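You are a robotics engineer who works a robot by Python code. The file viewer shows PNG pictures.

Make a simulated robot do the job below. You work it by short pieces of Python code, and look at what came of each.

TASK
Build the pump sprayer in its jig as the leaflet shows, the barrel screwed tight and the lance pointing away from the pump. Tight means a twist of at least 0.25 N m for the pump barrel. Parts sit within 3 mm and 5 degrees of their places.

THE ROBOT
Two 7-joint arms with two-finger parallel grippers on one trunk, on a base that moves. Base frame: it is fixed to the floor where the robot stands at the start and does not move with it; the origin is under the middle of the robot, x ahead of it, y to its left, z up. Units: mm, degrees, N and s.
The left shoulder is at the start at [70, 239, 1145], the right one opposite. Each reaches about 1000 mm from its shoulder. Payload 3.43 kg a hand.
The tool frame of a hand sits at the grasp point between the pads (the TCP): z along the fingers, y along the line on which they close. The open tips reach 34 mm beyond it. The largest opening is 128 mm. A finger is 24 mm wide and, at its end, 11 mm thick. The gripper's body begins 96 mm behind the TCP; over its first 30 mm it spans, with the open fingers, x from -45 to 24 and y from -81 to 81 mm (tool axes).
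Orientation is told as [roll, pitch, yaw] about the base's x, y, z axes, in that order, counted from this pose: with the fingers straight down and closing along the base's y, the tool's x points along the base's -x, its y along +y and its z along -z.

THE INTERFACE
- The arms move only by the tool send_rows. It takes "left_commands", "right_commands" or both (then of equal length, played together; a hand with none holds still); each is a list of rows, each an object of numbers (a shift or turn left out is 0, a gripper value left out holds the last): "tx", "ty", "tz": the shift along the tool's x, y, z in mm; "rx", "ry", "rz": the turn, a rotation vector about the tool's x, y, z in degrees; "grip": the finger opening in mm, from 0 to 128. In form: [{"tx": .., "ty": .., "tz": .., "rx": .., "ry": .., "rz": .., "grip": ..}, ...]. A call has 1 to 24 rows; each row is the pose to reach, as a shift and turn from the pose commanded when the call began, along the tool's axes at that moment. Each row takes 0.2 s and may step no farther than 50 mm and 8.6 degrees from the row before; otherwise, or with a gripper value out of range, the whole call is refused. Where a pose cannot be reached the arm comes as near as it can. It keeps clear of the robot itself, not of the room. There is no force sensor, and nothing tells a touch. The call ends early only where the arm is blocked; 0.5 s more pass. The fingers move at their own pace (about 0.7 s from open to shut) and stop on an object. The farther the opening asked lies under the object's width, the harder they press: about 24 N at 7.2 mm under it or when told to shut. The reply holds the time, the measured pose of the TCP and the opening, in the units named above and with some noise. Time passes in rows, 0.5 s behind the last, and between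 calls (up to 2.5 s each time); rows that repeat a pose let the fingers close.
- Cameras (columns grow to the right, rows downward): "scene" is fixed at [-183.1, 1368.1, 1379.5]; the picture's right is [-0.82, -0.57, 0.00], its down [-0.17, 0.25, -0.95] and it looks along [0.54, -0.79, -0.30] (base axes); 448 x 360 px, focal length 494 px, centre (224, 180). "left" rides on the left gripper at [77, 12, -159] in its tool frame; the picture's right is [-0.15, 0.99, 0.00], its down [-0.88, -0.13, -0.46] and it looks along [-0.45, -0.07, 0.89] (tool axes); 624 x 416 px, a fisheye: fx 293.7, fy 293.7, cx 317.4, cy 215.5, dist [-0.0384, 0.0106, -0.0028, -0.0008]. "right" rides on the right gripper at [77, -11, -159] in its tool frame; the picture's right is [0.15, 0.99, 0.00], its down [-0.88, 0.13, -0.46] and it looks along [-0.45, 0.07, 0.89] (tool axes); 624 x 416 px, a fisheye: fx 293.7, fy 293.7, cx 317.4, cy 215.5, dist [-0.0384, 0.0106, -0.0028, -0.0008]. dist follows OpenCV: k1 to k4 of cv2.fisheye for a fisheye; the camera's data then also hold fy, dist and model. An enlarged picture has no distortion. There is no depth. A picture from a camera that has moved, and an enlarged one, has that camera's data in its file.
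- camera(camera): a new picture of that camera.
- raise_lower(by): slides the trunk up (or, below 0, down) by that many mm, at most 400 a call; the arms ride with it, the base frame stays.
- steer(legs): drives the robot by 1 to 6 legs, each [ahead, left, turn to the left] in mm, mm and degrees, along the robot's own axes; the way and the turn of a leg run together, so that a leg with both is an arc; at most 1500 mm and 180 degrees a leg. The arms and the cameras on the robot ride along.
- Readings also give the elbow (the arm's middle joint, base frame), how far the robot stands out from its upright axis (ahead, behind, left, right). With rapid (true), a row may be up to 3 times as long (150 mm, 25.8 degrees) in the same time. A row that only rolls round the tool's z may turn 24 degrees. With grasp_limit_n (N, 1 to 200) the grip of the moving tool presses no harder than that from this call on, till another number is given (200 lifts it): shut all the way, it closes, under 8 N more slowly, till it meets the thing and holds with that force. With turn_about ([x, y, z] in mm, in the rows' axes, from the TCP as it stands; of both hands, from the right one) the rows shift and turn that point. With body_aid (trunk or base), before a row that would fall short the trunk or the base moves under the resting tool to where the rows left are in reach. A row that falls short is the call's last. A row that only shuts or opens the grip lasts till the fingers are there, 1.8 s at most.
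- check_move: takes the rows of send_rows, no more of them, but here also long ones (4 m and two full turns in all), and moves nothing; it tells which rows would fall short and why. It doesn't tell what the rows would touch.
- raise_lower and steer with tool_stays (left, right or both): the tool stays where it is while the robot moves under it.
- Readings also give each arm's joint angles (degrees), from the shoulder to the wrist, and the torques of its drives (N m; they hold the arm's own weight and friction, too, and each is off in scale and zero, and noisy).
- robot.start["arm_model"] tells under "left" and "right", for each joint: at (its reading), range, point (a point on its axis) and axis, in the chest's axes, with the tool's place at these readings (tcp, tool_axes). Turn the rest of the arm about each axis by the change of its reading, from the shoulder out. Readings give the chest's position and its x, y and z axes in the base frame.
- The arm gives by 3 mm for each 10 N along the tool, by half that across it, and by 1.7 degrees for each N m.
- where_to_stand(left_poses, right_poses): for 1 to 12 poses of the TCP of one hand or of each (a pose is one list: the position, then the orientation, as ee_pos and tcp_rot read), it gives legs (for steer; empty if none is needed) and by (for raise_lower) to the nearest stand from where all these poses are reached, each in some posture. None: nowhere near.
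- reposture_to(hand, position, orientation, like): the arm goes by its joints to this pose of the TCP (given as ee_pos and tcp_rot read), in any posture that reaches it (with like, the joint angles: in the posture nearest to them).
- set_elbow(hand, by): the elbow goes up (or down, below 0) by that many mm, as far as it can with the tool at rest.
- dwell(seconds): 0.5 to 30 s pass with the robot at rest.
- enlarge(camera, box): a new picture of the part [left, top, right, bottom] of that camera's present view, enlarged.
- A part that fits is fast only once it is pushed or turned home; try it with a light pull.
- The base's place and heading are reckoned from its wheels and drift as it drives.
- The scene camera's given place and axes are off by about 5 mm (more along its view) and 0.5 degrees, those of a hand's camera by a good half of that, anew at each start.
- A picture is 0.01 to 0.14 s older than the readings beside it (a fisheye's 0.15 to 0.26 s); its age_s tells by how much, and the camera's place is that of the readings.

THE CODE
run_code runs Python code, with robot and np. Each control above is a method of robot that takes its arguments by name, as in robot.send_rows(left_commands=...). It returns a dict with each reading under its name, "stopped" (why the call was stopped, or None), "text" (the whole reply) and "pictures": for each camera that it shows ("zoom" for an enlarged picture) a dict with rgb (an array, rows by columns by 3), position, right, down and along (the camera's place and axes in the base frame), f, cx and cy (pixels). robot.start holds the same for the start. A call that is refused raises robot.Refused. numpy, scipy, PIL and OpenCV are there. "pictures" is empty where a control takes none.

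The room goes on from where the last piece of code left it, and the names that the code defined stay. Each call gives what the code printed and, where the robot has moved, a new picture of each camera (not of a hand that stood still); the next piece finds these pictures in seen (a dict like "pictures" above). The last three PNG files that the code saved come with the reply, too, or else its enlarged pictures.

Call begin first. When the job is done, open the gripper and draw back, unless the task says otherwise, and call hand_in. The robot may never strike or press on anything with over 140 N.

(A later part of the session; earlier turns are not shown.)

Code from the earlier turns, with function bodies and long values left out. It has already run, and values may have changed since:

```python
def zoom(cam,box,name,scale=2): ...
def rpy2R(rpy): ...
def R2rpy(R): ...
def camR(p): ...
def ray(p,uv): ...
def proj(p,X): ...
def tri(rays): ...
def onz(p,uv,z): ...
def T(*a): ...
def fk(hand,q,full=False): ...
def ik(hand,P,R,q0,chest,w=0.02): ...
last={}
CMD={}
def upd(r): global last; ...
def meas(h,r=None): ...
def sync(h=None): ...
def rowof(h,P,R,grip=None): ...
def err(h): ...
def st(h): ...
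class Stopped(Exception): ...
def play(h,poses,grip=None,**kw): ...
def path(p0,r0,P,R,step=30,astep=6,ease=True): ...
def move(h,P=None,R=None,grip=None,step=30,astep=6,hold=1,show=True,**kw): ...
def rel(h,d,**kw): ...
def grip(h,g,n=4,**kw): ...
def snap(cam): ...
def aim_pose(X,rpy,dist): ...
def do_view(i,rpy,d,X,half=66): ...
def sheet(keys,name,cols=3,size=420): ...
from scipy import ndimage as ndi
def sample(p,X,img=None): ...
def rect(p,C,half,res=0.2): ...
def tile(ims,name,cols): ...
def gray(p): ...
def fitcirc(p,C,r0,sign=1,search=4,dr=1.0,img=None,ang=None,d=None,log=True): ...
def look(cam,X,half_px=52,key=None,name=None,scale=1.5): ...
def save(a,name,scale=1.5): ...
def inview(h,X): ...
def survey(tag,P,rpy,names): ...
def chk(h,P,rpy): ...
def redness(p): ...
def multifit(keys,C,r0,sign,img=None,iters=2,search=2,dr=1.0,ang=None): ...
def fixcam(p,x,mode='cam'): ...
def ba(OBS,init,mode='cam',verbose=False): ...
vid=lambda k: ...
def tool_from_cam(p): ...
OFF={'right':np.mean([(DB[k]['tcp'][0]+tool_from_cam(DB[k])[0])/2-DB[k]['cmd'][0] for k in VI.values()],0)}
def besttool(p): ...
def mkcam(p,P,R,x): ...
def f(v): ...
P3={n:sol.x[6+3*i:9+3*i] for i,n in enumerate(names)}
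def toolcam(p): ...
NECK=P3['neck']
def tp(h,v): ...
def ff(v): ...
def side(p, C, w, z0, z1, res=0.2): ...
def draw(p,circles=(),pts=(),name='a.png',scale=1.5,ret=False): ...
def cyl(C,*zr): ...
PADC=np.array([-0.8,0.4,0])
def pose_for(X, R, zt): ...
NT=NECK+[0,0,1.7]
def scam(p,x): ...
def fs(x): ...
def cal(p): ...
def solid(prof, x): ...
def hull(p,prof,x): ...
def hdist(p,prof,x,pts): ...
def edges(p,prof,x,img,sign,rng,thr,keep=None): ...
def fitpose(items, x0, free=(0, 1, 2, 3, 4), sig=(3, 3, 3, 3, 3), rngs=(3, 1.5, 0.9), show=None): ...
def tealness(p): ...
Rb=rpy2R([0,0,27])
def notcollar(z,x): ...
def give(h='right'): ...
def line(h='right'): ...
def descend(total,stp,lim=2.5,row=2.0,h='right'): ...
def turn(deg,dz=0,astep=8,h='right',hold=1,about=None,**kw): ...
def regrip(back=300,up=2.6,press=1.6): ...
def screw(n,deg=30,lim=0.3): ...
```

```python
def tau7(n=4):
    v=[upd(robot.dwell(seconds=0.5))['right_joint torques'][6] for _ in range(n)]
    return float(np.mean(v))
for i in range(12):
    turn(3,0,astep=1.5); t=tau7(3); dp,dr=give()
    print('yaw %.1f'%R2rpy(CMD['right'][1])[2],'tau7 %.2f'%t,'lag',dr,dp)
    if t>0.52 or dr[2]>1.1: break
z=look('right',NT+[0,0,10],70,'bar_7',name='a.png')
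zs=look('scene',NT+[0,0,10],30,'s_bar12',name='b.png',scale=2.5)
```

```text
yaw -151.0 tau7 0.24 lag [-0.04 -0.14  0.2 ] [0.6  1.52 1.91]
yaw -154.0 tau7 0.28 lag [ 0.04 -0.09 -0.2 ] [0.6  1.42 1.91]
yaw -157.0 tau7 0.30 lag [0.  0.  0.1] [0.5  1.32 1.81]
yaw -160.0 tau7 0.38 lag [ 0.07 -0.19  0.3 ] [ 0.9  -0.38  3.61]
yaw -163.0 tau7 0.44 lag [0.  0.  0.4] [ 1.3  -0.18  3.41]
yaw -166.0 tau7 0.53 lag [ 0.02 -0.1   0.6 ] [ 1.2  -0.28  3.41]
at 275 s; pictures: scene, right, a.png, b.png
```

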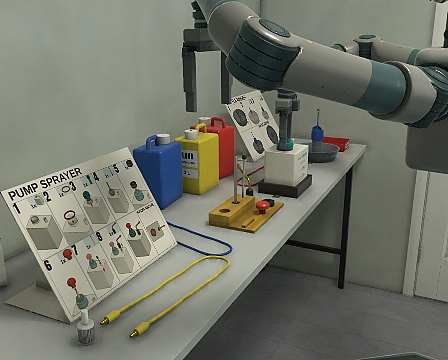

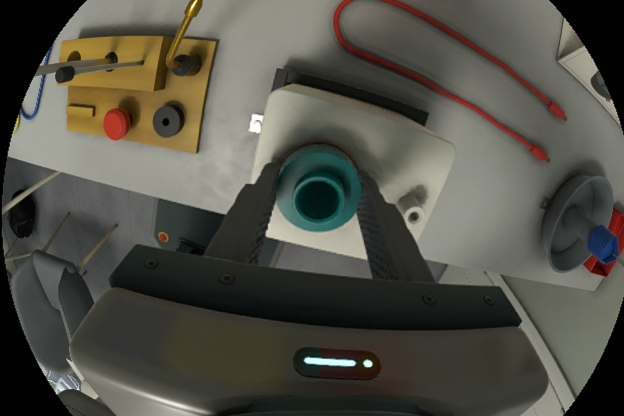

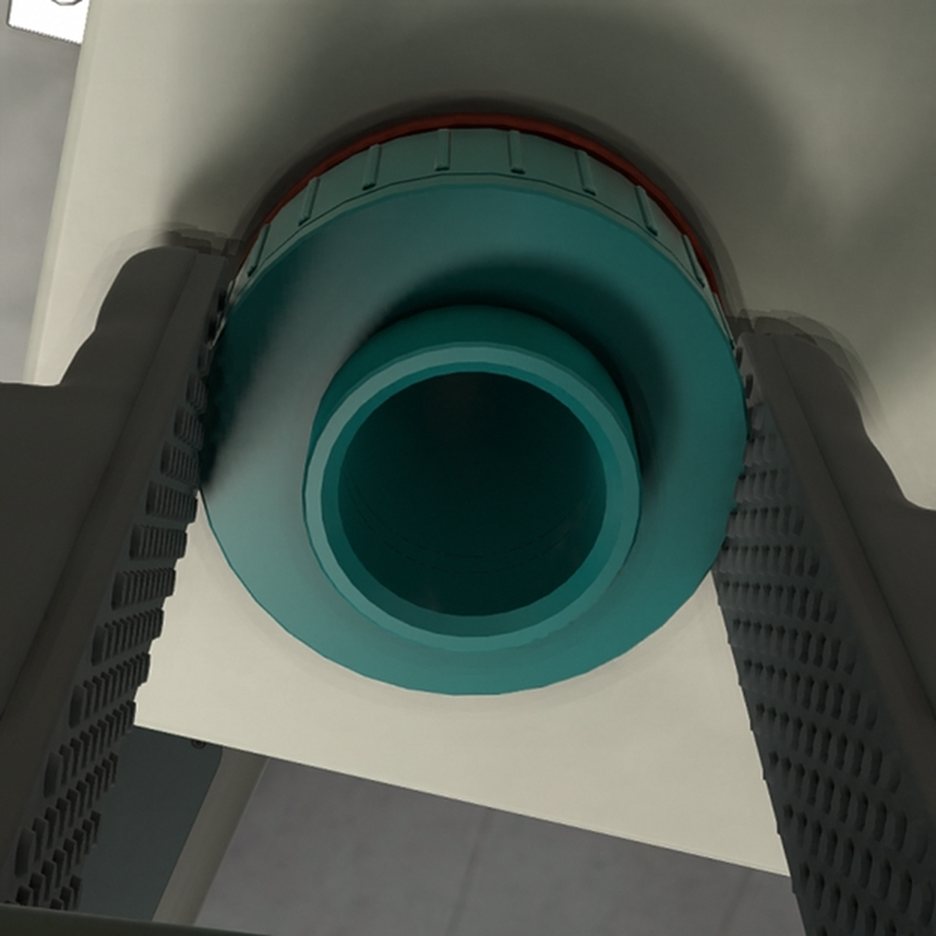

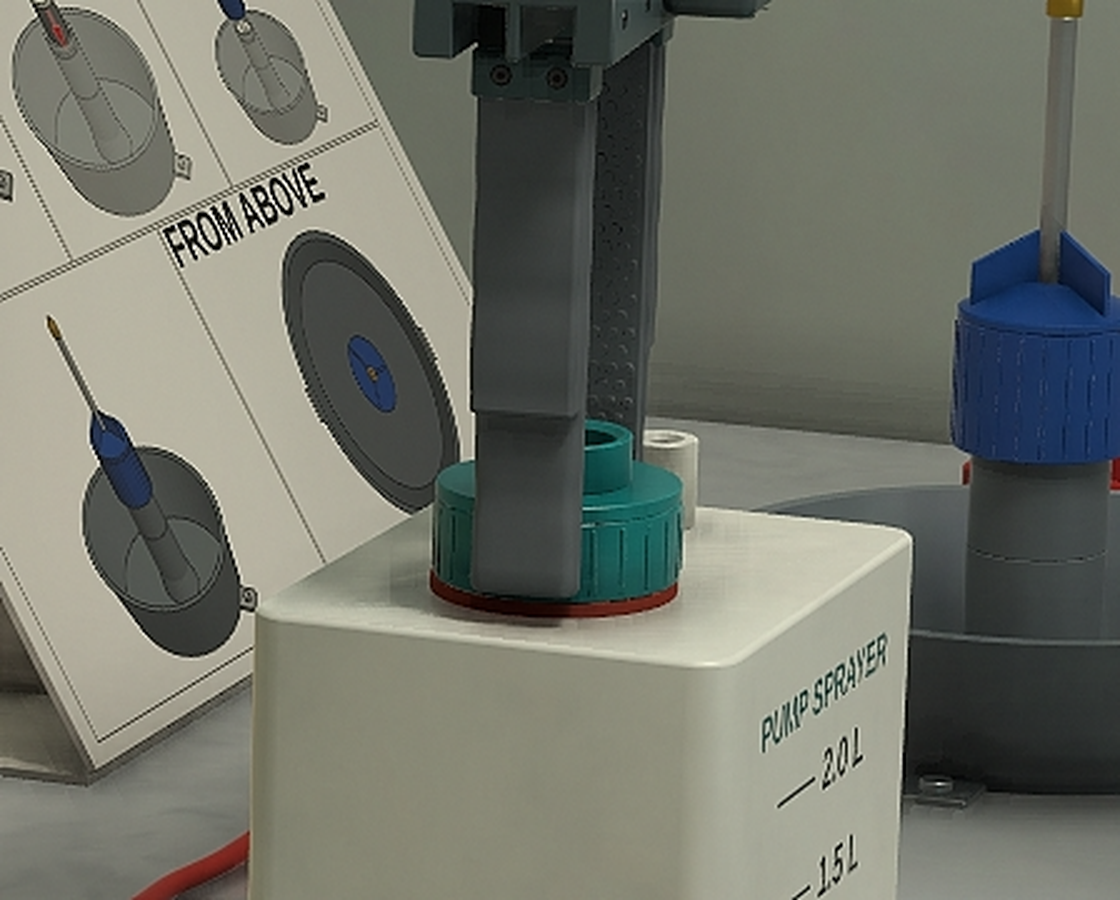

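```python
turn(2,0,astep=1); t=tau7(4); print(t,give())
rel('right',[0,0,1.8],show=False)
play('right',[CMD['right']]*4,74); print('free',tau7(3),give())
rel('right',[0,0,60],step=15,show=False)
BT_=np.array([NECK[0],NECK[1],992.5])
res=[]
for i,dturn in enumerate((0,-80,-100)):
    if dturn: turn(dturn,0,astep=12,hold=2)
    z=look('right',BT_,55,'bt%d'%i)
    c,r=fitcirc(z,BT_,13.2,1,search=2,dr=.2); res.append(ray(z,proj(z,c)[0])); print(c,r)
print(tri(res))
zs=look('scene',NT+[0,0,10],30,'s_bar13',name='b.png',scale=2.5)
draw(zs,cyl(BT_,(992.5,16.5),(958.5,29.2),(955,29.5)),name='b.png',scale=2.5)
st('right')
```

```text
0.49250000000000005 (array([ 1.  , -0.18,  3.31]), array([0. , 0. , 0.5]))
free 0.030000000000000002 (array([-0.1 , -0.68,  2.11]), array([ 0. ,  0. , -0.1]))
[ 612.71 -176.9   992.5 ] 13.26368960339623
[ 612.26 -176.55  992.5 ] 13.227727872192485
[ 612.05 -176.66  992.5 ] 13.2323950070097
(array([ 612.35, -176.79,  991.71]), [0.23493910586825725, 0.04496733997619349, 0.23361824934627623])
right pos [610.6, -179.8, 1060.4] rot [-0.1, 0.0, 11.8] gap 74.1 | dp [-1.94 -1.96  3.96] dr [-0.1  -0.02 -0.2 ] 
   q [98.4, 36.6, -92.8, 100.7, -83.0, 90.8, -127.8] tau [22.99, -2.08, 9.7, -1.96, 0.01, 0.06, 0.0]
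at 288 s; pictures: scene, right, b.png
```

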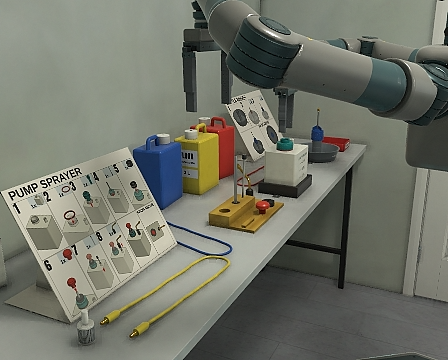

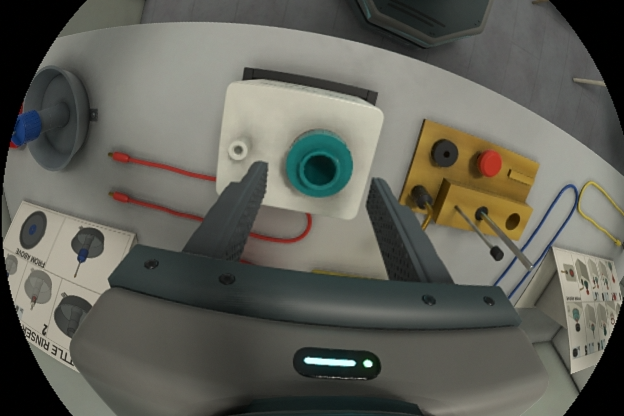

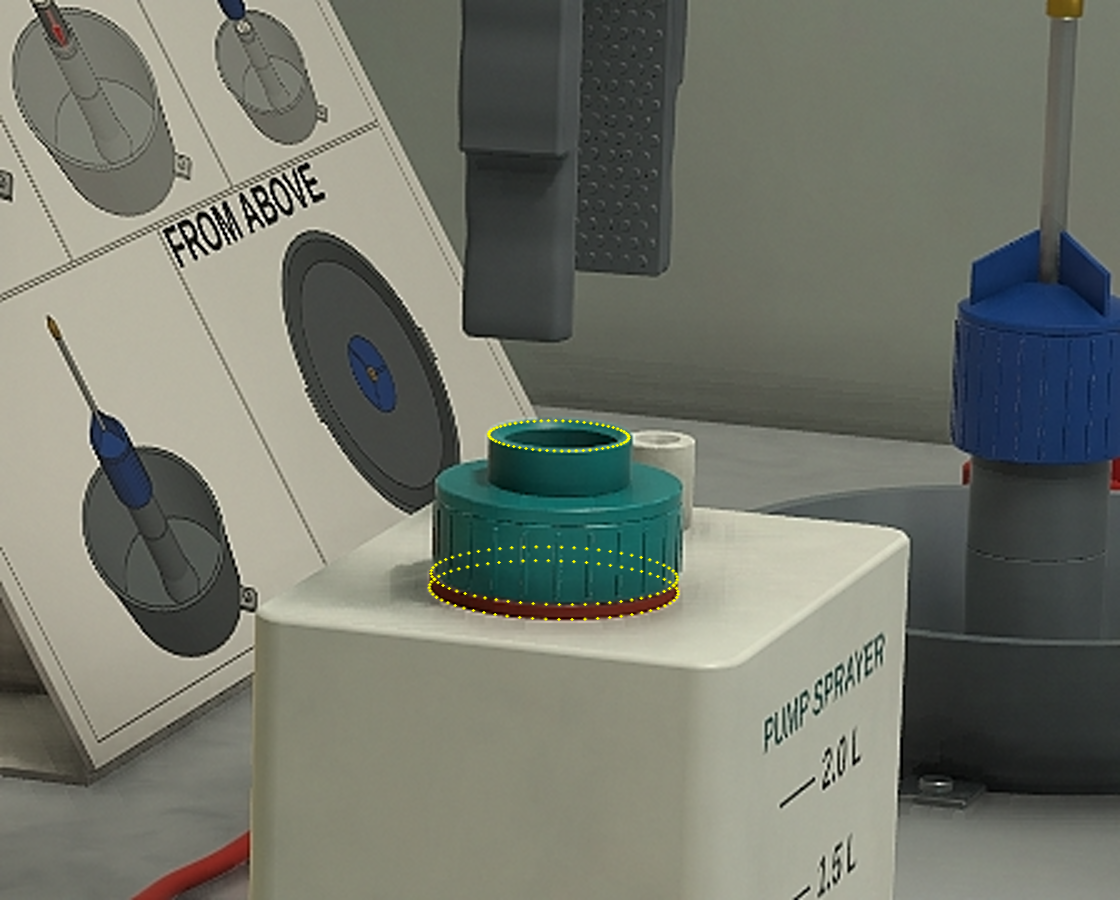

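```python
def recal(n=8,h='right',apply=True):
    P0,R0_=CMD[h]; D=[];Rr_=[]
    for i in range(n):
        a=2*np.pi*i*3/n
        move(h,P0+[3*np.cos(a),3*np.sin(a),3*(i%2)],show=False,hold=1)
        D.append(err(h)[0]); Rr_.append(err(h)[1])
        p=snap(h); p['cam']=h; D.append(tool_from_cam(p)[0]-CMD[h][0])
    move(h,P0,show=False)
    d=np.mean(D,0)-OFF[h]; print('drift',d,'sd',np.std(D,0),'rot',np.mean(Rr_,0))
    if apply: CMD[h]=(CMD[h][0]+d,CMD[h][1])
    return d
recal(apply=False)
```

```text
drift [ 0.26 -0.47  1.55] sd [0.63 0.69 0.48] rot [-0.01  0.25 -0.34]
at 294 s; pictures: scene
```

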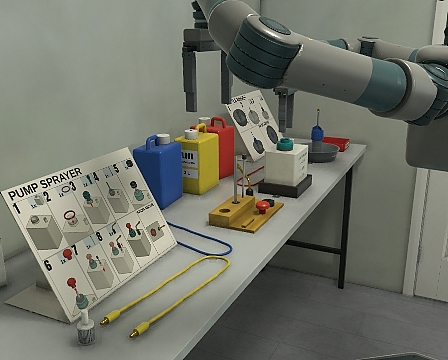

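```python
CMD['right']=(CMD['right'][0]+[0.2,-0.4,1.5],CMD['right'][1])
move('right',[612.5,-177.3,1030],[0,0,10],show=False)
move('right',[612.5,-177.3,995.5],step=10,show=False); line()
play('right',[CMD['right']]*7,0); line(); t0=tau7(4); print('rest',t0)
def ribs(z):
    P,R=z['tool']; q=toolcam(z); a=np.radians(np.arange(-50,50,0.1))
    zz=np.linspace(P[2]-975,P[2]-963,12)
    X=np.stack([np.broadcast_to(29.4*np.cos(a),(12,len(a))),np.broadcast_to(29.4*np.sin(a),(12,len(a))),np.broadcast_to(zz[:,None],(12,len(a)))],-1)+PADC
    g=sample(q,X,gray(z)).mean(0); return g-ndi.gaussian_filter1d(g,30)
z0=look('right',NT,70,'rib0'); g0=ribs(z0)
def slip():
    g=ribs(look('right',NT,70)); sh=np.arange(-60,61)
    return sh[np.argmax([np.dot(g0[70:-70],np.roll(g,-k)[70:-70]) for k in sh])]*0.1
for i in range(12):
    turn(1.5,0,astep=0.75); t=tau7(3); dp,dr=give()
    print('yaw %.1f'%R2rpy(CMD['right'][1])[2],'tau7 %.2f'%t,'lag',dr,dp,'slip %.1f'%slip())
    if t>0.68 or dr[2]>1.2: break
```

```text
cmd [ 612.5 -177.3  995.5] yaw 10.0 give [-0.7  0.9  0.3] [ 0.02 -0.1  -0.2 ] gap 74.1 q7 -125.2 tau [23.45, -0.92, 9.63, -0.42, 0.02, -0.07, 0.06]
cmd [ 612.5 -177.3  995.5] yaw 10.0 give [-0.3  1.2  0.3] [ 0.06  0.21 -0.2 ] gap 56.5 q7 -125.3 tau [24.15, -1.71, 10.13, -0.86, 0.09, -0.18, 0.02]
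rest 0.052500000000000005
yaw 8.5 tau7 0.38 lag [0.  0.  0.4] [-0.26  0.68  0.35] slip 0.0
yaw 7.0 tau7 0.61 lag [-0.01  0.1   0.5 ] [-0.16  0.68  0.35] slip 0.0
yaw 5.5 tau7 0.63 lag [-0.01  0.1   0.6 ] [-0.16  0.78  0.35] slip 0.0
yaw 4.0 tau7 0.68 lag [-0.02  0.2   0.8 ] [ 0.54 -0.02  1.35] slip -0.1
yaw 2.5 tau7 0.73 lag [-0.01  0.1   0.8 ] [0.44 0.08 1.35] slip -0.1
at 311 s; pictures: scene, right, 516_zoom.png, 522_zoom.png, 528_zoom.png
```

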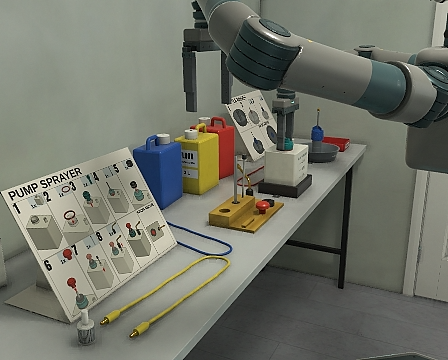

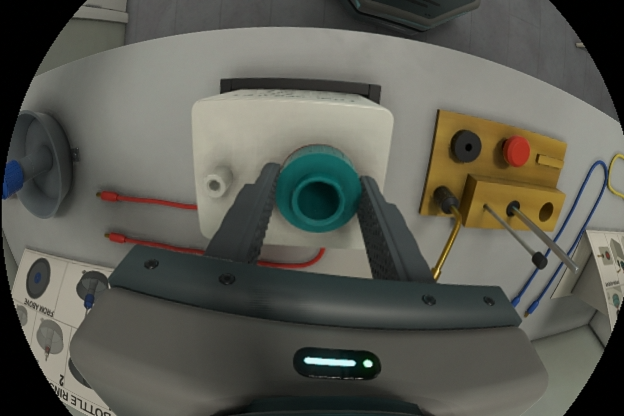

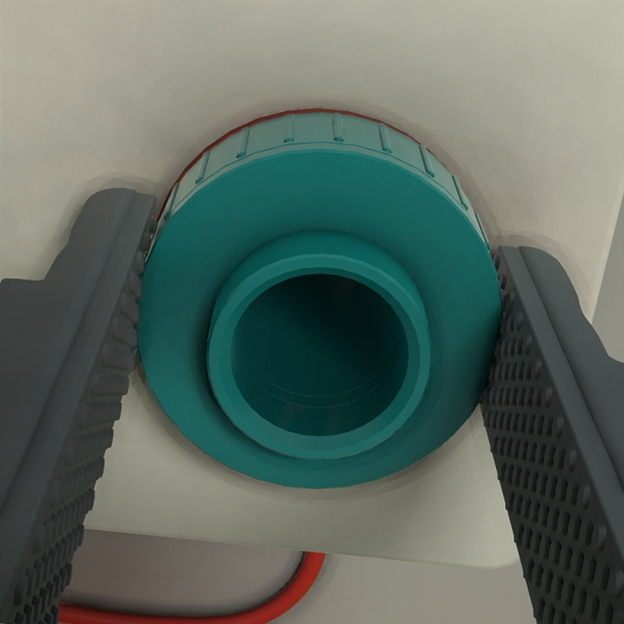

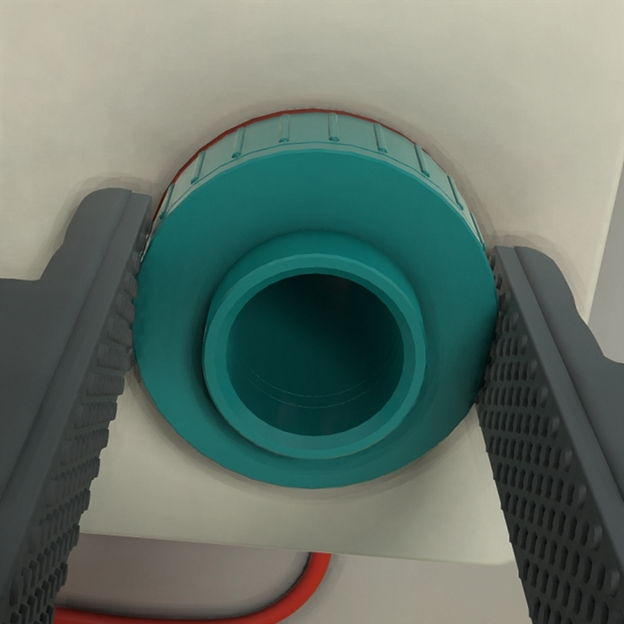

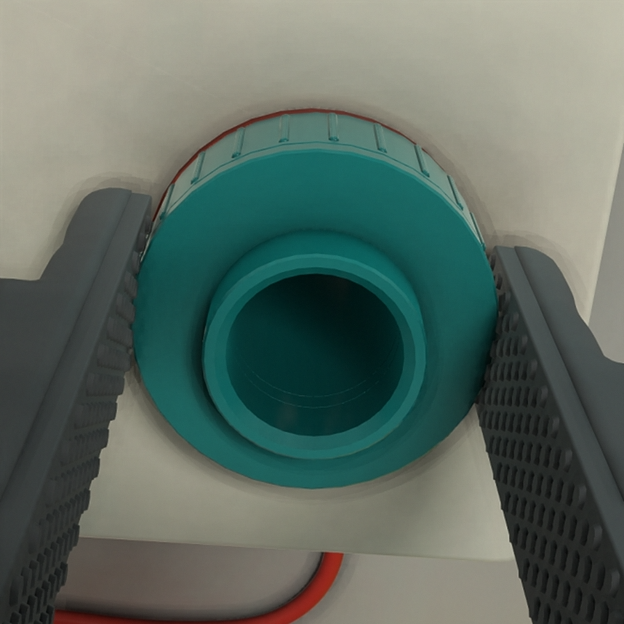

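```python
turn(-0.6,0,astep=1)
play('right',[CMD['right']]*4,74)
rel('right',[0,0,90],step=15,show=False)
ROD=P3['rod'].copy()
move('right',pose_for([ROD[0],ROD[1],1045],Rb,34.5),Rb,grip=32,show=False)
move('right',pose_for([ROD[0],ROD[1],1003],Rb,34.5),Rb,step=12,hold=3); line()
z=look('right',ROD+[0,0,-25],52,'rod_1')
zs=look('scene',ROD+[0,0,-50],32,'s_rod1')
draw(z,cyl(ROD,(993,5),(993,4),(838,12.5)),name='a.png')
draw(zs,cyl(ROD,(993,5),(838,12.5)),name='b.png',scale=2.5)
```

```text
right pos [627.4, 115.6, 1038.6] rot [-0.2, -0.2, 26.8] gap 31.8 | dp [-0.93 -2.28  1.1 ] dr [-0.09 -0.27 -0.2 ] 
   q [96.5, -1.1, -93.1, 72.8, -83.3, 88.8, -133.2] tau [26.28, 0.61, 9.42, -1.41, 0.09, -0.02, 0.05]
cmd [ 628.3  117.9 1037.5] yaw 27.0 give [ 1.1 -1.2  0.3] [-0.09 -0.27 -0.2 ] gap 31.8 q7 -133.2 tau [26.28, 0.61, 9.42, -1.41, 0.09, -0.02, 0.05]
at 320 s; pictures: scene, right, a.png, b.png
```

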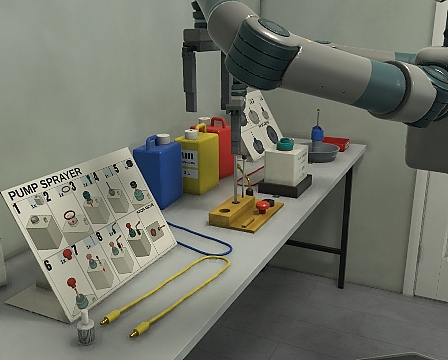

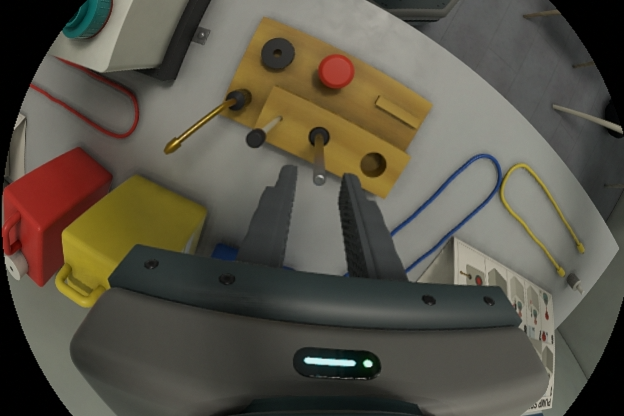

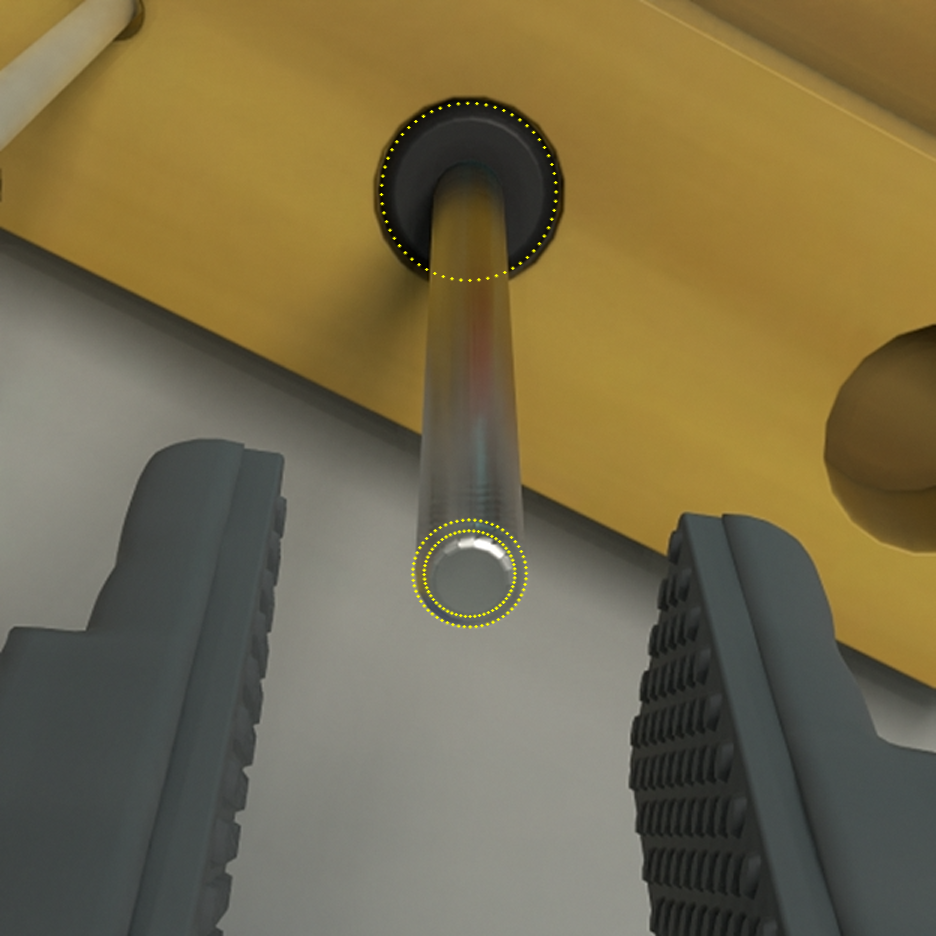

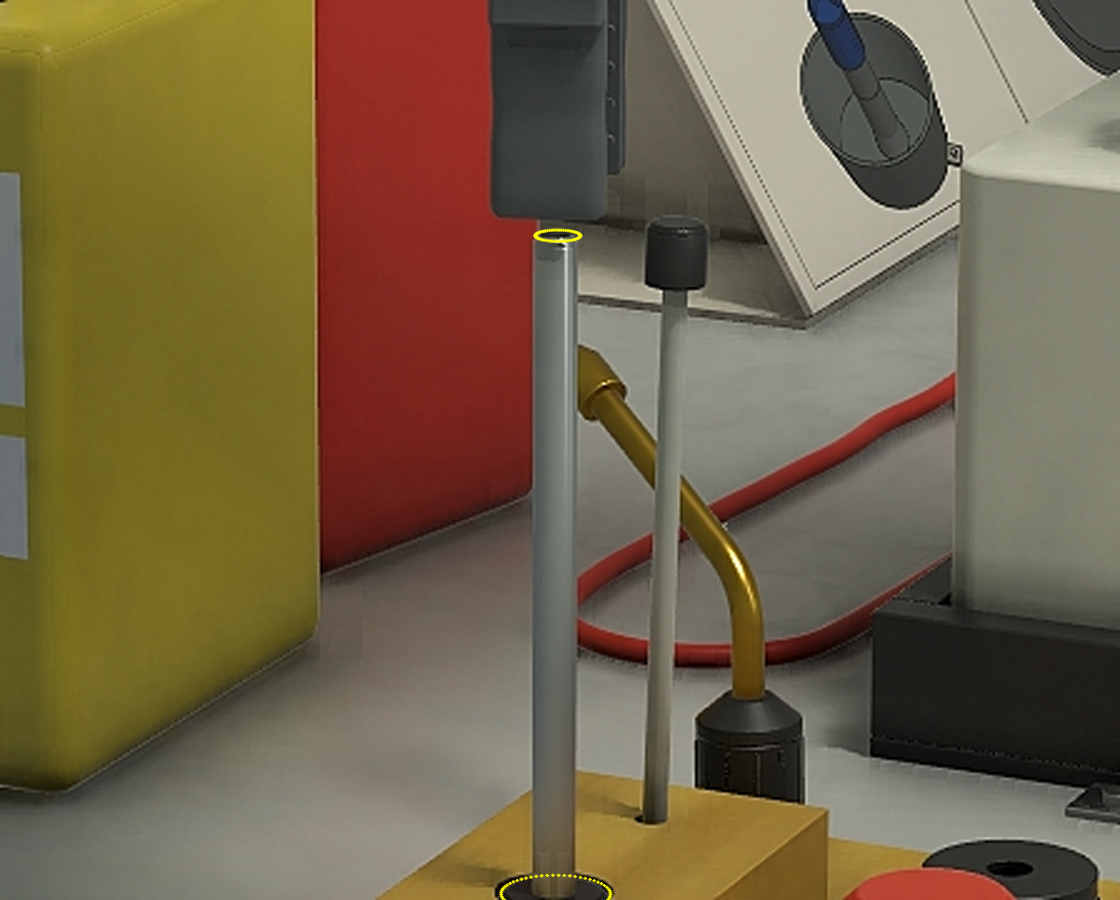

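```python
ROD=np.array([629.1,118.8,993.0])
Pr=pose_for([ROD[0],ROD[1],969],Rb,34.5)
move('right',Pr,Rb,grip=22,step=10,show=False)
grip('right',0,6)
rel('right',[0,0,12],step=3,show=False); line()
rel('right',[0,0,40],step=6,show=False); line()
z=look('right',ROD+[0,0,-10],52,'rod_2',name='a.png')
zs=look('scene',ROD+[0,0,-60],38,'s_rod2',name='b.png',scale=2.5)
```

```text
right pos [628.1, 116.7, 1005.7] rot [-0.2, 0.0, 26.8] gap 8.9 | dp [-0.47 -1.38  2.2 ] dr [-0.18 -0.09 -0.2 ] 
   q [94.0, -1.2, -94.5, 72.8, -85.2, 86.8, -133.1] tau [26.4, -0.15, 8.92, -1.25, 0.09, 0.09, 0.04]
cmd [ 628.6  118.1 1015.5] yaw 27.0 give [ 1.7  1.6 -0.6] [-0.18 -0.09 -0.2 ] gap 8.9 q7 -133.1 tau [26.86, -0.11, 9.31, -1.36, 0.15, 0.12, 0.1]
cmd [ 628.6  118.1 1055.5] yaw 27.0 give [1.7 1.5 0.8] [-0.27 -0.14 -0.2 ] gap 8.9 q7 -133.6 tau [26.86, 1.03, 9.37, -1.58, 0.12, 0.0, 0.08]
at 327 s; pictures: scene, right, a.png, b.png
```

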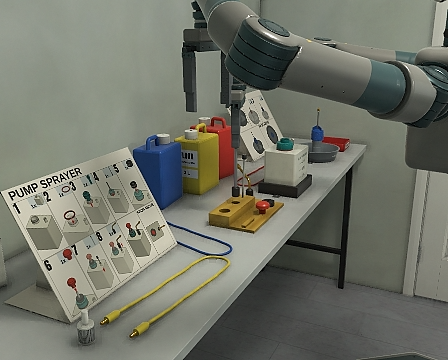

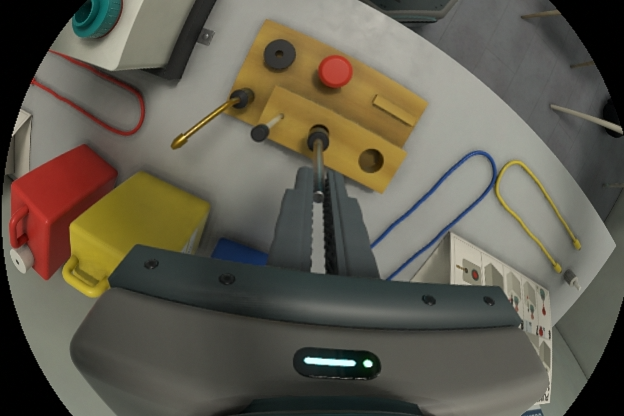

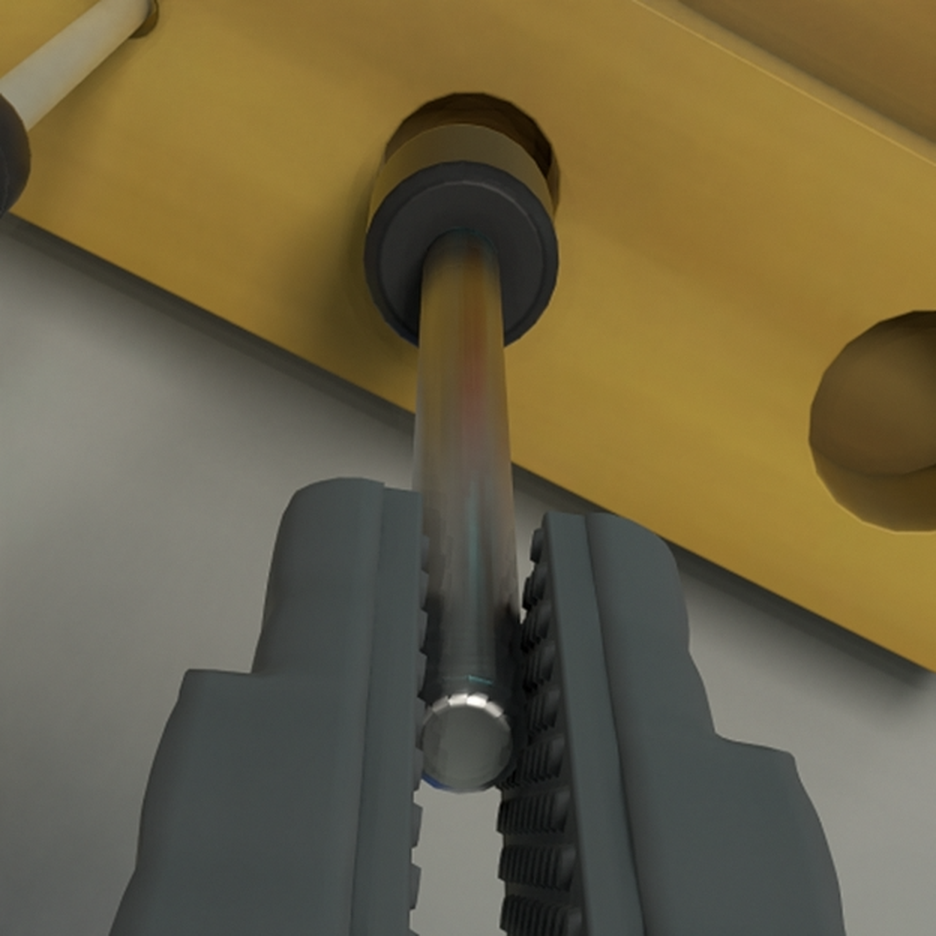

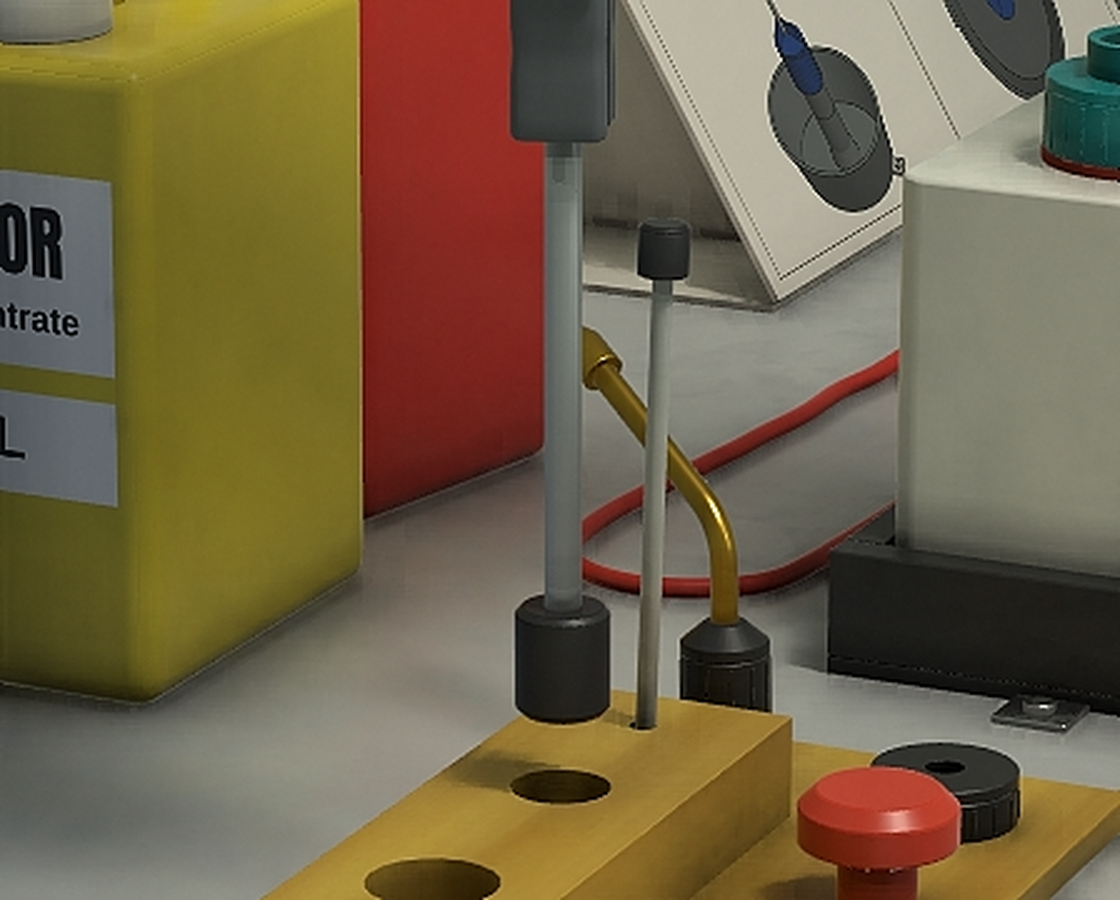

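```python
rodT=Rb.T@(ROD-Pr)
BT_=np.array([612.4,-176.9,992.3])
move('right',[600,118,1230],show=False)
move('right',[600,-177,1230],show=False)
Xd=BT_+[0,0,8+184.5]
move('right',Xd-Rb@rodT,step=12,hold=3); line()
z=look('right',BT_+[0,0,25],52,'rod_3')
zs=look('scene',BT_+[0,0,60],32,'s_rod3')
PP=[(-154.5,10.5),(-156.5,12.5),(-182.5,12.5),(-184.5,10.5)]
RDP=[(-30,4.9),(-150,4.9)]
def dark(p): return np.log(gray(p)+10)*50
xd=fitpose([(z,PP,dark(z),0,1.5,None),(zs,PP,dark(zs),1,3,lambda E,N:abs(N[:,0])>.9),(zs,RDP,dark(zs),0,2,lambda E,N:abs(N[:,0])>.9)],np.r_[Xd,0,0],sig=(1,1,1,1,1),show=['a.png','b.png'])
print('bottom',solid([(-184.5,0)],xd)[0])
c,r=fitcirc(z,BT_+[0,0,-12],29.2,-1,img=tealness(z),search=2,dr=.2,ang=np.r_[np.arange(-90,0,3.),np.arange(50,140,3.)]); print('collar in wrist',c,r)
```

```text
right pos [608.8, -179.1, 1196.3] rot [-0.3, 0.0, 26.8] gap 8.9 | dp [-3.07 -1.48  1.  ] dr [-0.27 -0.14 -0.2 ] 
   q [109.2, 34.2, -87.8, 94.0, -73.4, 101.6, -145.0] tau [23.14, -3.42, 9.29, -2.84, 0.08, 0.01, -0.05]
cmd [ 611.9 -177.6 1195.3] yaw 27.0 give [-1.  -0.4  0.2] [-0.27 -0.14 -0.2 ] gap 8.9 q7 -145.0 tau [23.14, -3.42, 9.29, -2.84, 0.08, 0.01, -0.05]
fit [ 610.4  -172.27 1185.7    -2.16   -0.25] [(114, 0.02), (27, 0.01), (64, -0.04)]
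bottom [ 611.19 -179.23 1001.33]
collar in wrist [ 613.11 -177.27  980.3 ] 29.25344688834349
at 334 s; pictures: scene, right, a.png, b.png
```

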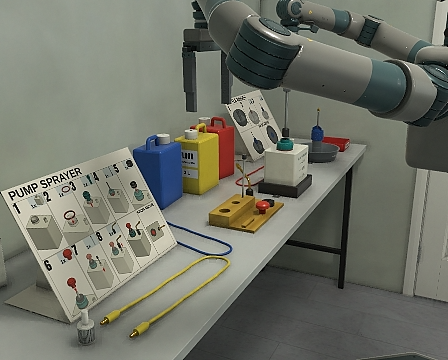

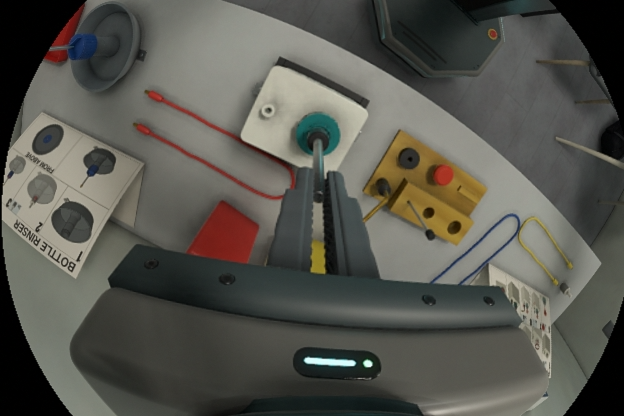

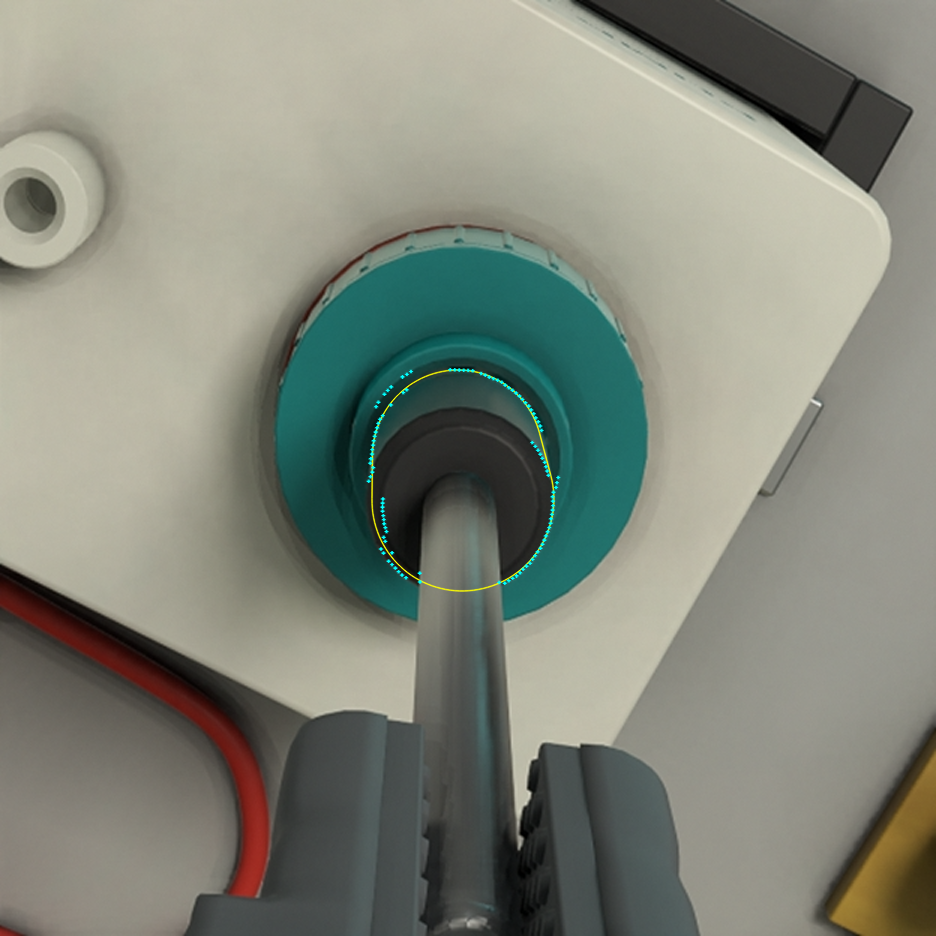

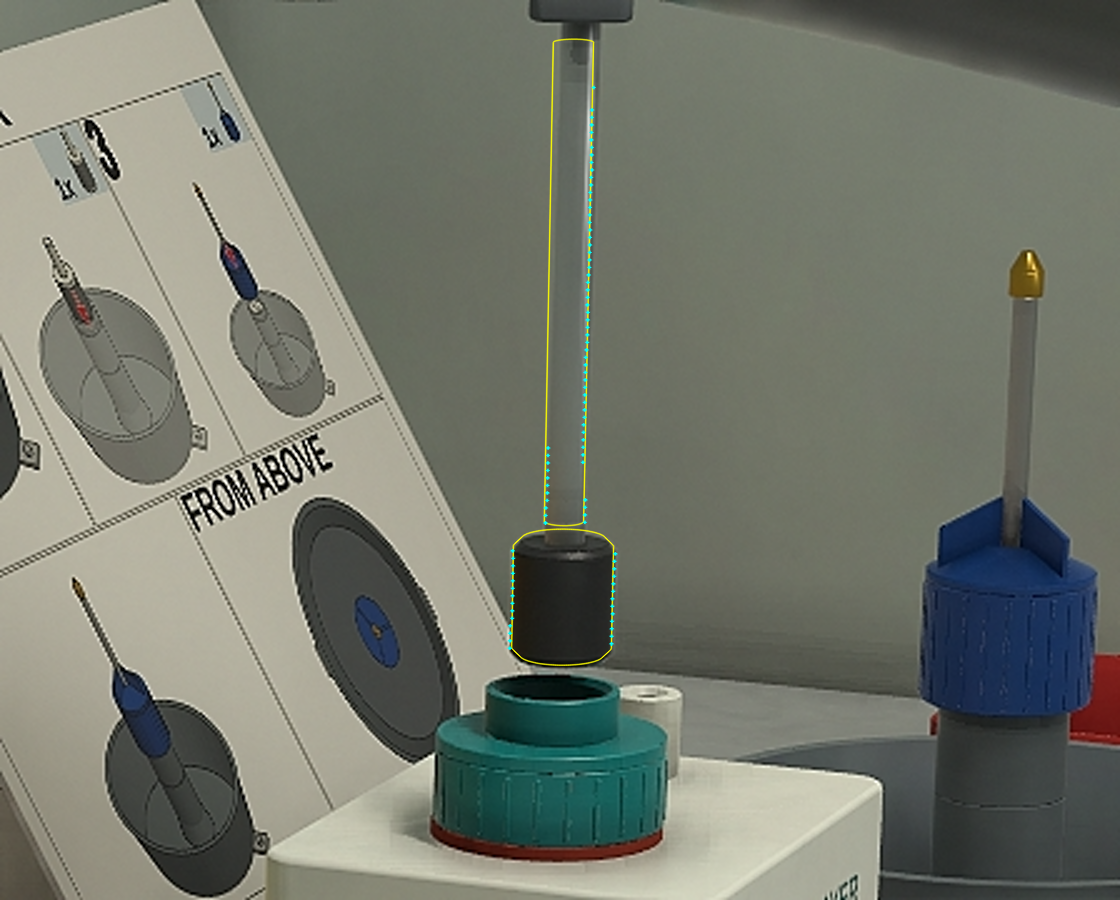

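```python
rel('right',[1.6,1.4,-6],step=2,hold=2,show=False); line()
z=look('right',BT_+[0,0,10],50,'rod_4',name='a.png')
zs=look('scene',BT_+[0,0,10],30,'s_rod4')
save(np.ascontiguousarray(zs['rgb'][90:270,112:336]),'b.png',5)
```

```text
cmd [ 613.5 -176.2 1189.3] yaw 27.0 give [-0.7 -0.8  0.5] [-0.27 -0.14 -0.2 ] gap 8.9 q7 -145.1 tau [23.17, -2.85, 9.46, -2.68, 0.08, 0.03, 0.03]
at 336 s; pictures: scene, right, a.png, b.png
```

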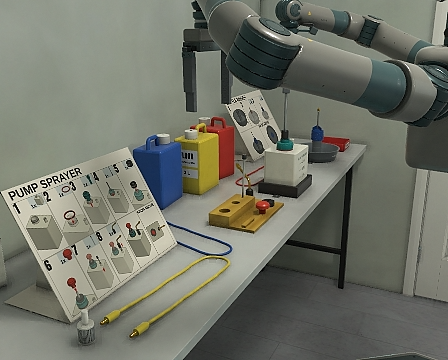

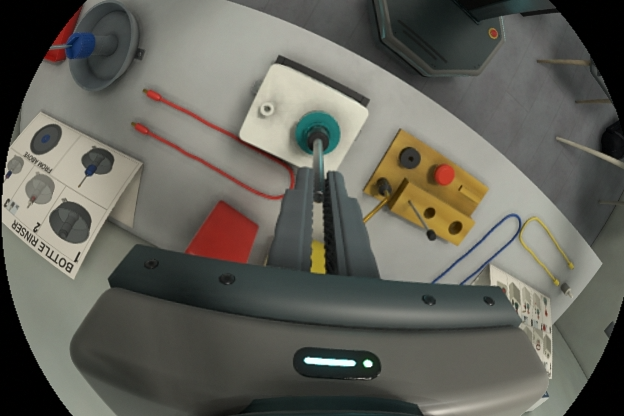

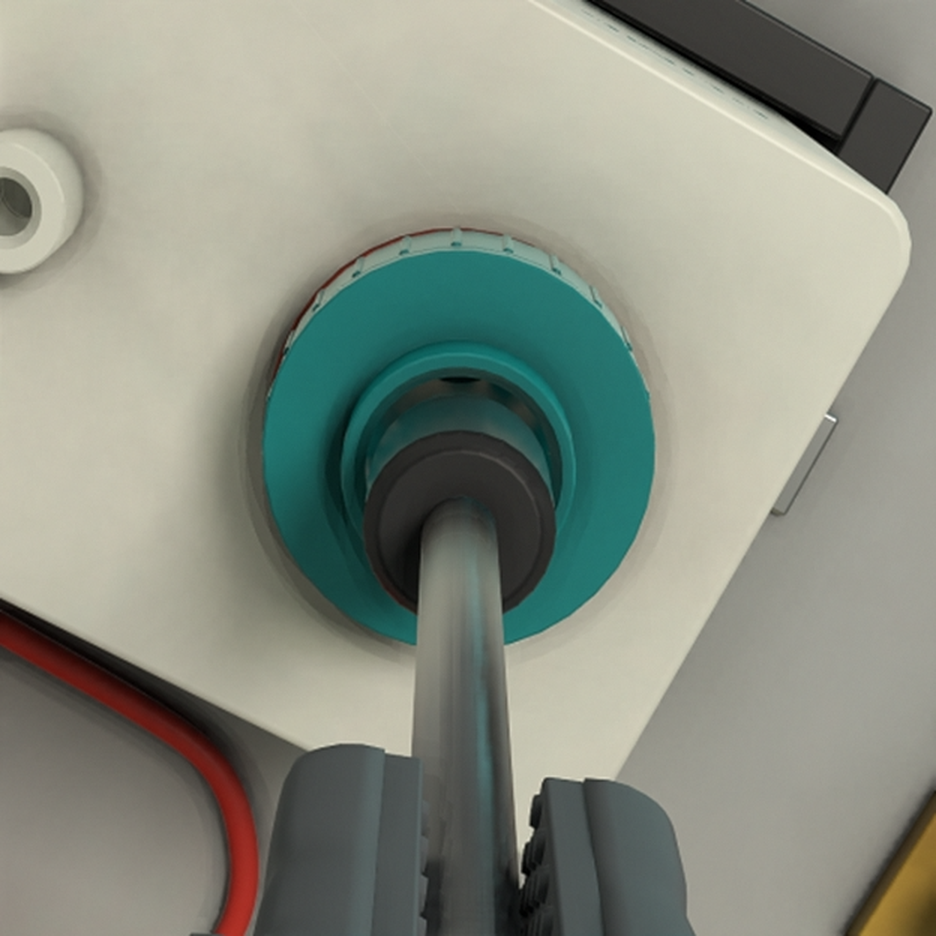

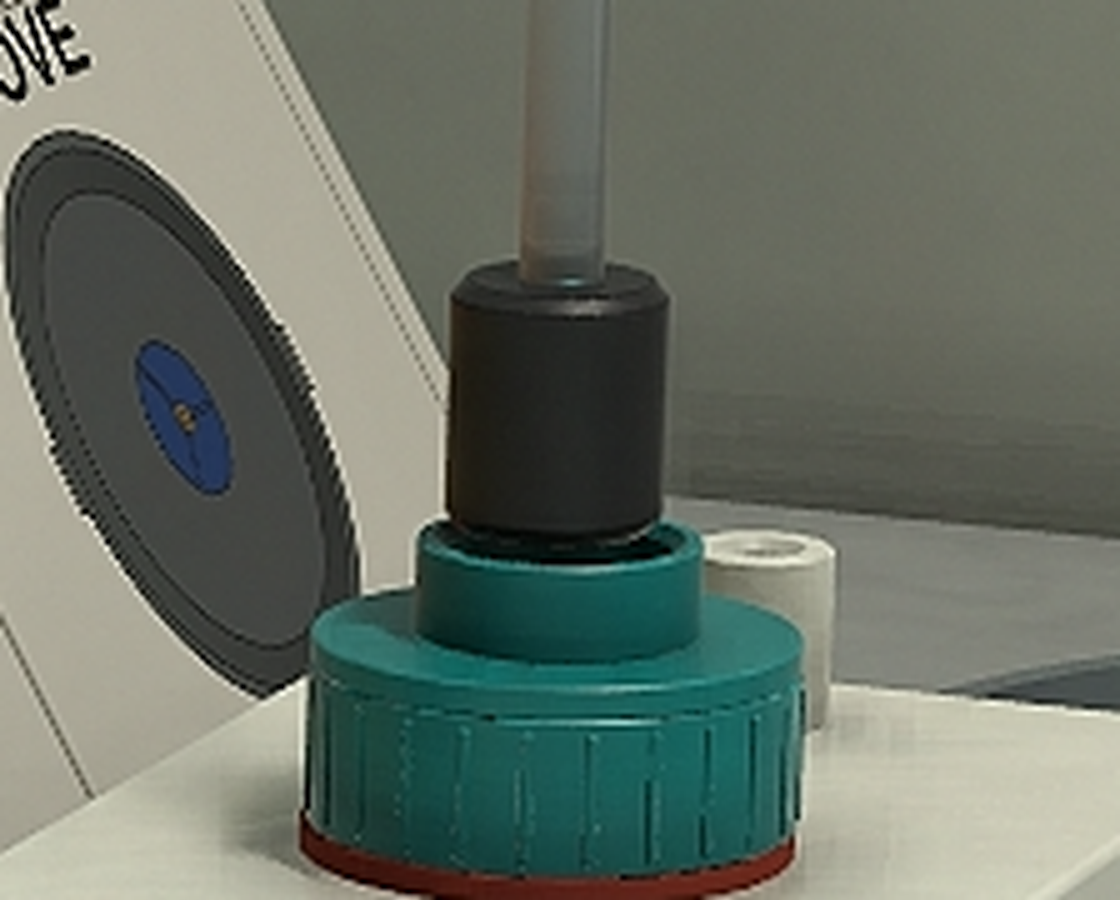

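```python
rel('right',[-0.6,-0.35,0],show=False)
ok=descend(12,4,lim=2.3,row=1.5)
if ok: ok=descend(120,15,lim=2.5,row=5)
if ok: ok=descend(26,2,lim=2.3,row=1)
z=look('right',BT_+[0,0,10],50,'rod_5',name='a.png')
zs=look('scene',BT_+[0,0,10],30,'s_rod5',name='b.png',scale=2.5)
print('rod top',CMD['right'][0]+Rb@rodT)
```

```text
cmd [ 612.9 -176.6 1185.3] yaw 27.0 give [-0.3  0.2  1.1] [-0.27 -0.14 -0.2 ] gap 8.9 q7 -144.9 tau [23.24, -2.16, 9.55, -2.51, 0.06, -0.04, 0.08]
cmd [ 612.9 -176.6 1181.3] yaw 27.0 give [-0.4  0.7  2.1] [-0.27 -0.14 -0.2 ] gap 8.9 q7 -144.8 tau [23.07, -2.31, 9.61, -2.39, 0.1, -0.03, 0.05]
cmd [ 612.9 -176.6 1177.3] yaw 27.0 give [0.8 0.8 0.2] [-0.27 -0.14 -0.2 ] gap 8.9 q7 -144.6 tau [23.09, -2.55, 10.17, -2.32, 0.16, -0.06, 0.07]
cmd [ 612.9 -176.6 1162.3] yaw 27.0 give [ 1.4 -0.2  1.5] [-0.31 -0.05 -0.1 ] gap 8.9 q7 -144.4 tau [23.11, -2.45, 9.48, -2.62, 0.07, 0.01, 0.03]
cmd [ 612.9 -176.6 1147.3] yaw 27.0 give [-1.6  1.1  1.4] [-0.27 -0.14 -0.1 ] gap 8.9 q7 -143.9 tau [23.18, -1.94, 9.61, -1.96, -0.01, -0.09, 0.07]
cmd [ 612.9 -176.6 1132.3] yaw 27.0 give [-0.7  1.8  0.8] [-0.27 -0.14 -0.1 ] gap 8.9 q7 -143.6 tau [23.29, -2.77, 9.62, -2.37, -0.03, -0.13, -0.02]
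cmd [ 612.9 -176.6 1117.3] yaw 27.0 give [0.3 0.1 1.8] [-0.18 -0.09 -0.1 ] gap 8.9 q7 -143.4 tau [23.56, -1.98, 9.65, -1.75, 0.0, -0.04, 0.03]
cmd [ 612.9 -176.6 1102.3] yaw 27.0 give [0.3 0.2 0.9] [-0.27 -0.14 -0.1 ] gap 8.9 q7 -143.2 tau [23.51, -1.94, 9.83, -1.84, 0.01, -0.09, 0.02]
cmd [ 612.9 -176.6 1087.3] yaw 27.0 give [ 0.4  0.5 -0.3] [-0.27 -0.14 -0.1 ] gap 8.9 q7 -142.9 tau [23.3, -2.39, 10.11, -1.38, 0.06, -0.1, 0.11]
cmd [ 612.9 -176.6 1072.3] yaw 27.0 give [0.1 0.1 1. ] [-0.27 -0.14 -0.1 ] gap 8.9 q7 -142.7 tau [23.47, -1.24, 9.69, -1.32, 0.01, -0.12, 0.08]
cmd [ 612.9 -176.6 1057.3] yaw 27.0 give [-0.9  0.6  1.7] [-0.27 -0.14 -0.1 ] gap 8.9 q7 -142.5 tau [23.34, -1.21, 9.65, -1.32, 0.04, -0.06, 0.07]
cmd [ 612.9 -176.6 1055.3] yaw 27.0 give [ 0.3 -0.1  0.1] [-0.27 -0.14 -0.1 ] gap 8.9 q7 -142.5 tau [23.45, -1.98, 9.86, -1.23, 0.0, -0.09, 0.13]
cmd [ 612.9 -176.6 1053.3] yaw 27.0 give [-0.3 -0.5  1.7] [-0.27 -0.14 -0.1 ] gap 8.9 q7 -142.5 tau [23.37, -2.2, 9.83, -1.73, 0.05, 0.01, 0.07]
cmd [ 612.9 -176.6 1051.3] yaw 27.0 give [-0.2  0.7 -0.2] [-0.27 -0.14 -0.1 ] gap 8.9 q7 -142.4 tau [23.33, -1.5, 9.8, -1.14, 0.07, -0.04, 0.05]
cmd [ 612.9 -176.6 1049.3] yaw 27.0 give [1.4 0.6 0.3] [-0.27 -0.14 -0.1 ] gap 8.9 q7 -142.4 tau [23.71, -2.15, 9.83, -1.2, 0.08, -0.06, 0.04]
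cmd [ 612.9 -176.6 1047.3] yaw 27.0 give [-0.5  1.1 -0.1] [-0.27 -0.14 -0.1 ] gap 8.9 q7 -142.3 tau [23.45, -1.5, 10.01, -1.13, 0.13, -0.1, 0.02]
cmd [ 612.9 -176.6 1045.3] yaw 27.0 give [-0.3  0.6  0.9] [-0.27 -0.14 -0.1 ] gap 8.9 q7 -142.3 tau [23.63, -2.01, 9.99, -1.08, 0.03, -0.12, 0.02]
cmd [ 612.9 -176.6 1043.3] yaw 27.0 give [-0.4  0.7  0.4] [-0.27 -0.14 -0.1 ] gap 8.9 q7 -142.2 tau [23.45, -1.45, 9.66, -1.1, 0.07, -0.06, 0.05]
cmd [ 612.9 -176.6 1041.3] yaw 27.0 give [0.3 0.2 0. ] [-0.27 -0.14 -0.1 ] gap 8.9 q7 -142.4 tau [23.6, -1.04, 9.89, -1.38, 0.01, -0.1, 0.01]
cmd [ 612.9 -176.6 1039.3] yaw 27.0 give [ 0.1 -0.9  0.9] [-0.27 -0.14 -0.1 ] gap 8.9 q7 -142.3 tau [23.85, -1.06, 9.68, -0.97, 0.07, -0.05, 0.04]
cmd [ 612.9 -176.6 1037.3] yaw 27.0 give [-0.1  0.3  2.4] [-0.36 -0.18 -0.3 ] gap 8.9 q7 -142.1 tau [22.86, -2.2, 8.73, -0.9, 0.23, -0.26, 0.06]
contact
rod top [ 613.4  -175.85 1026.8 ]
at 359 s; pictures: scene, right, a.png, b.png
```

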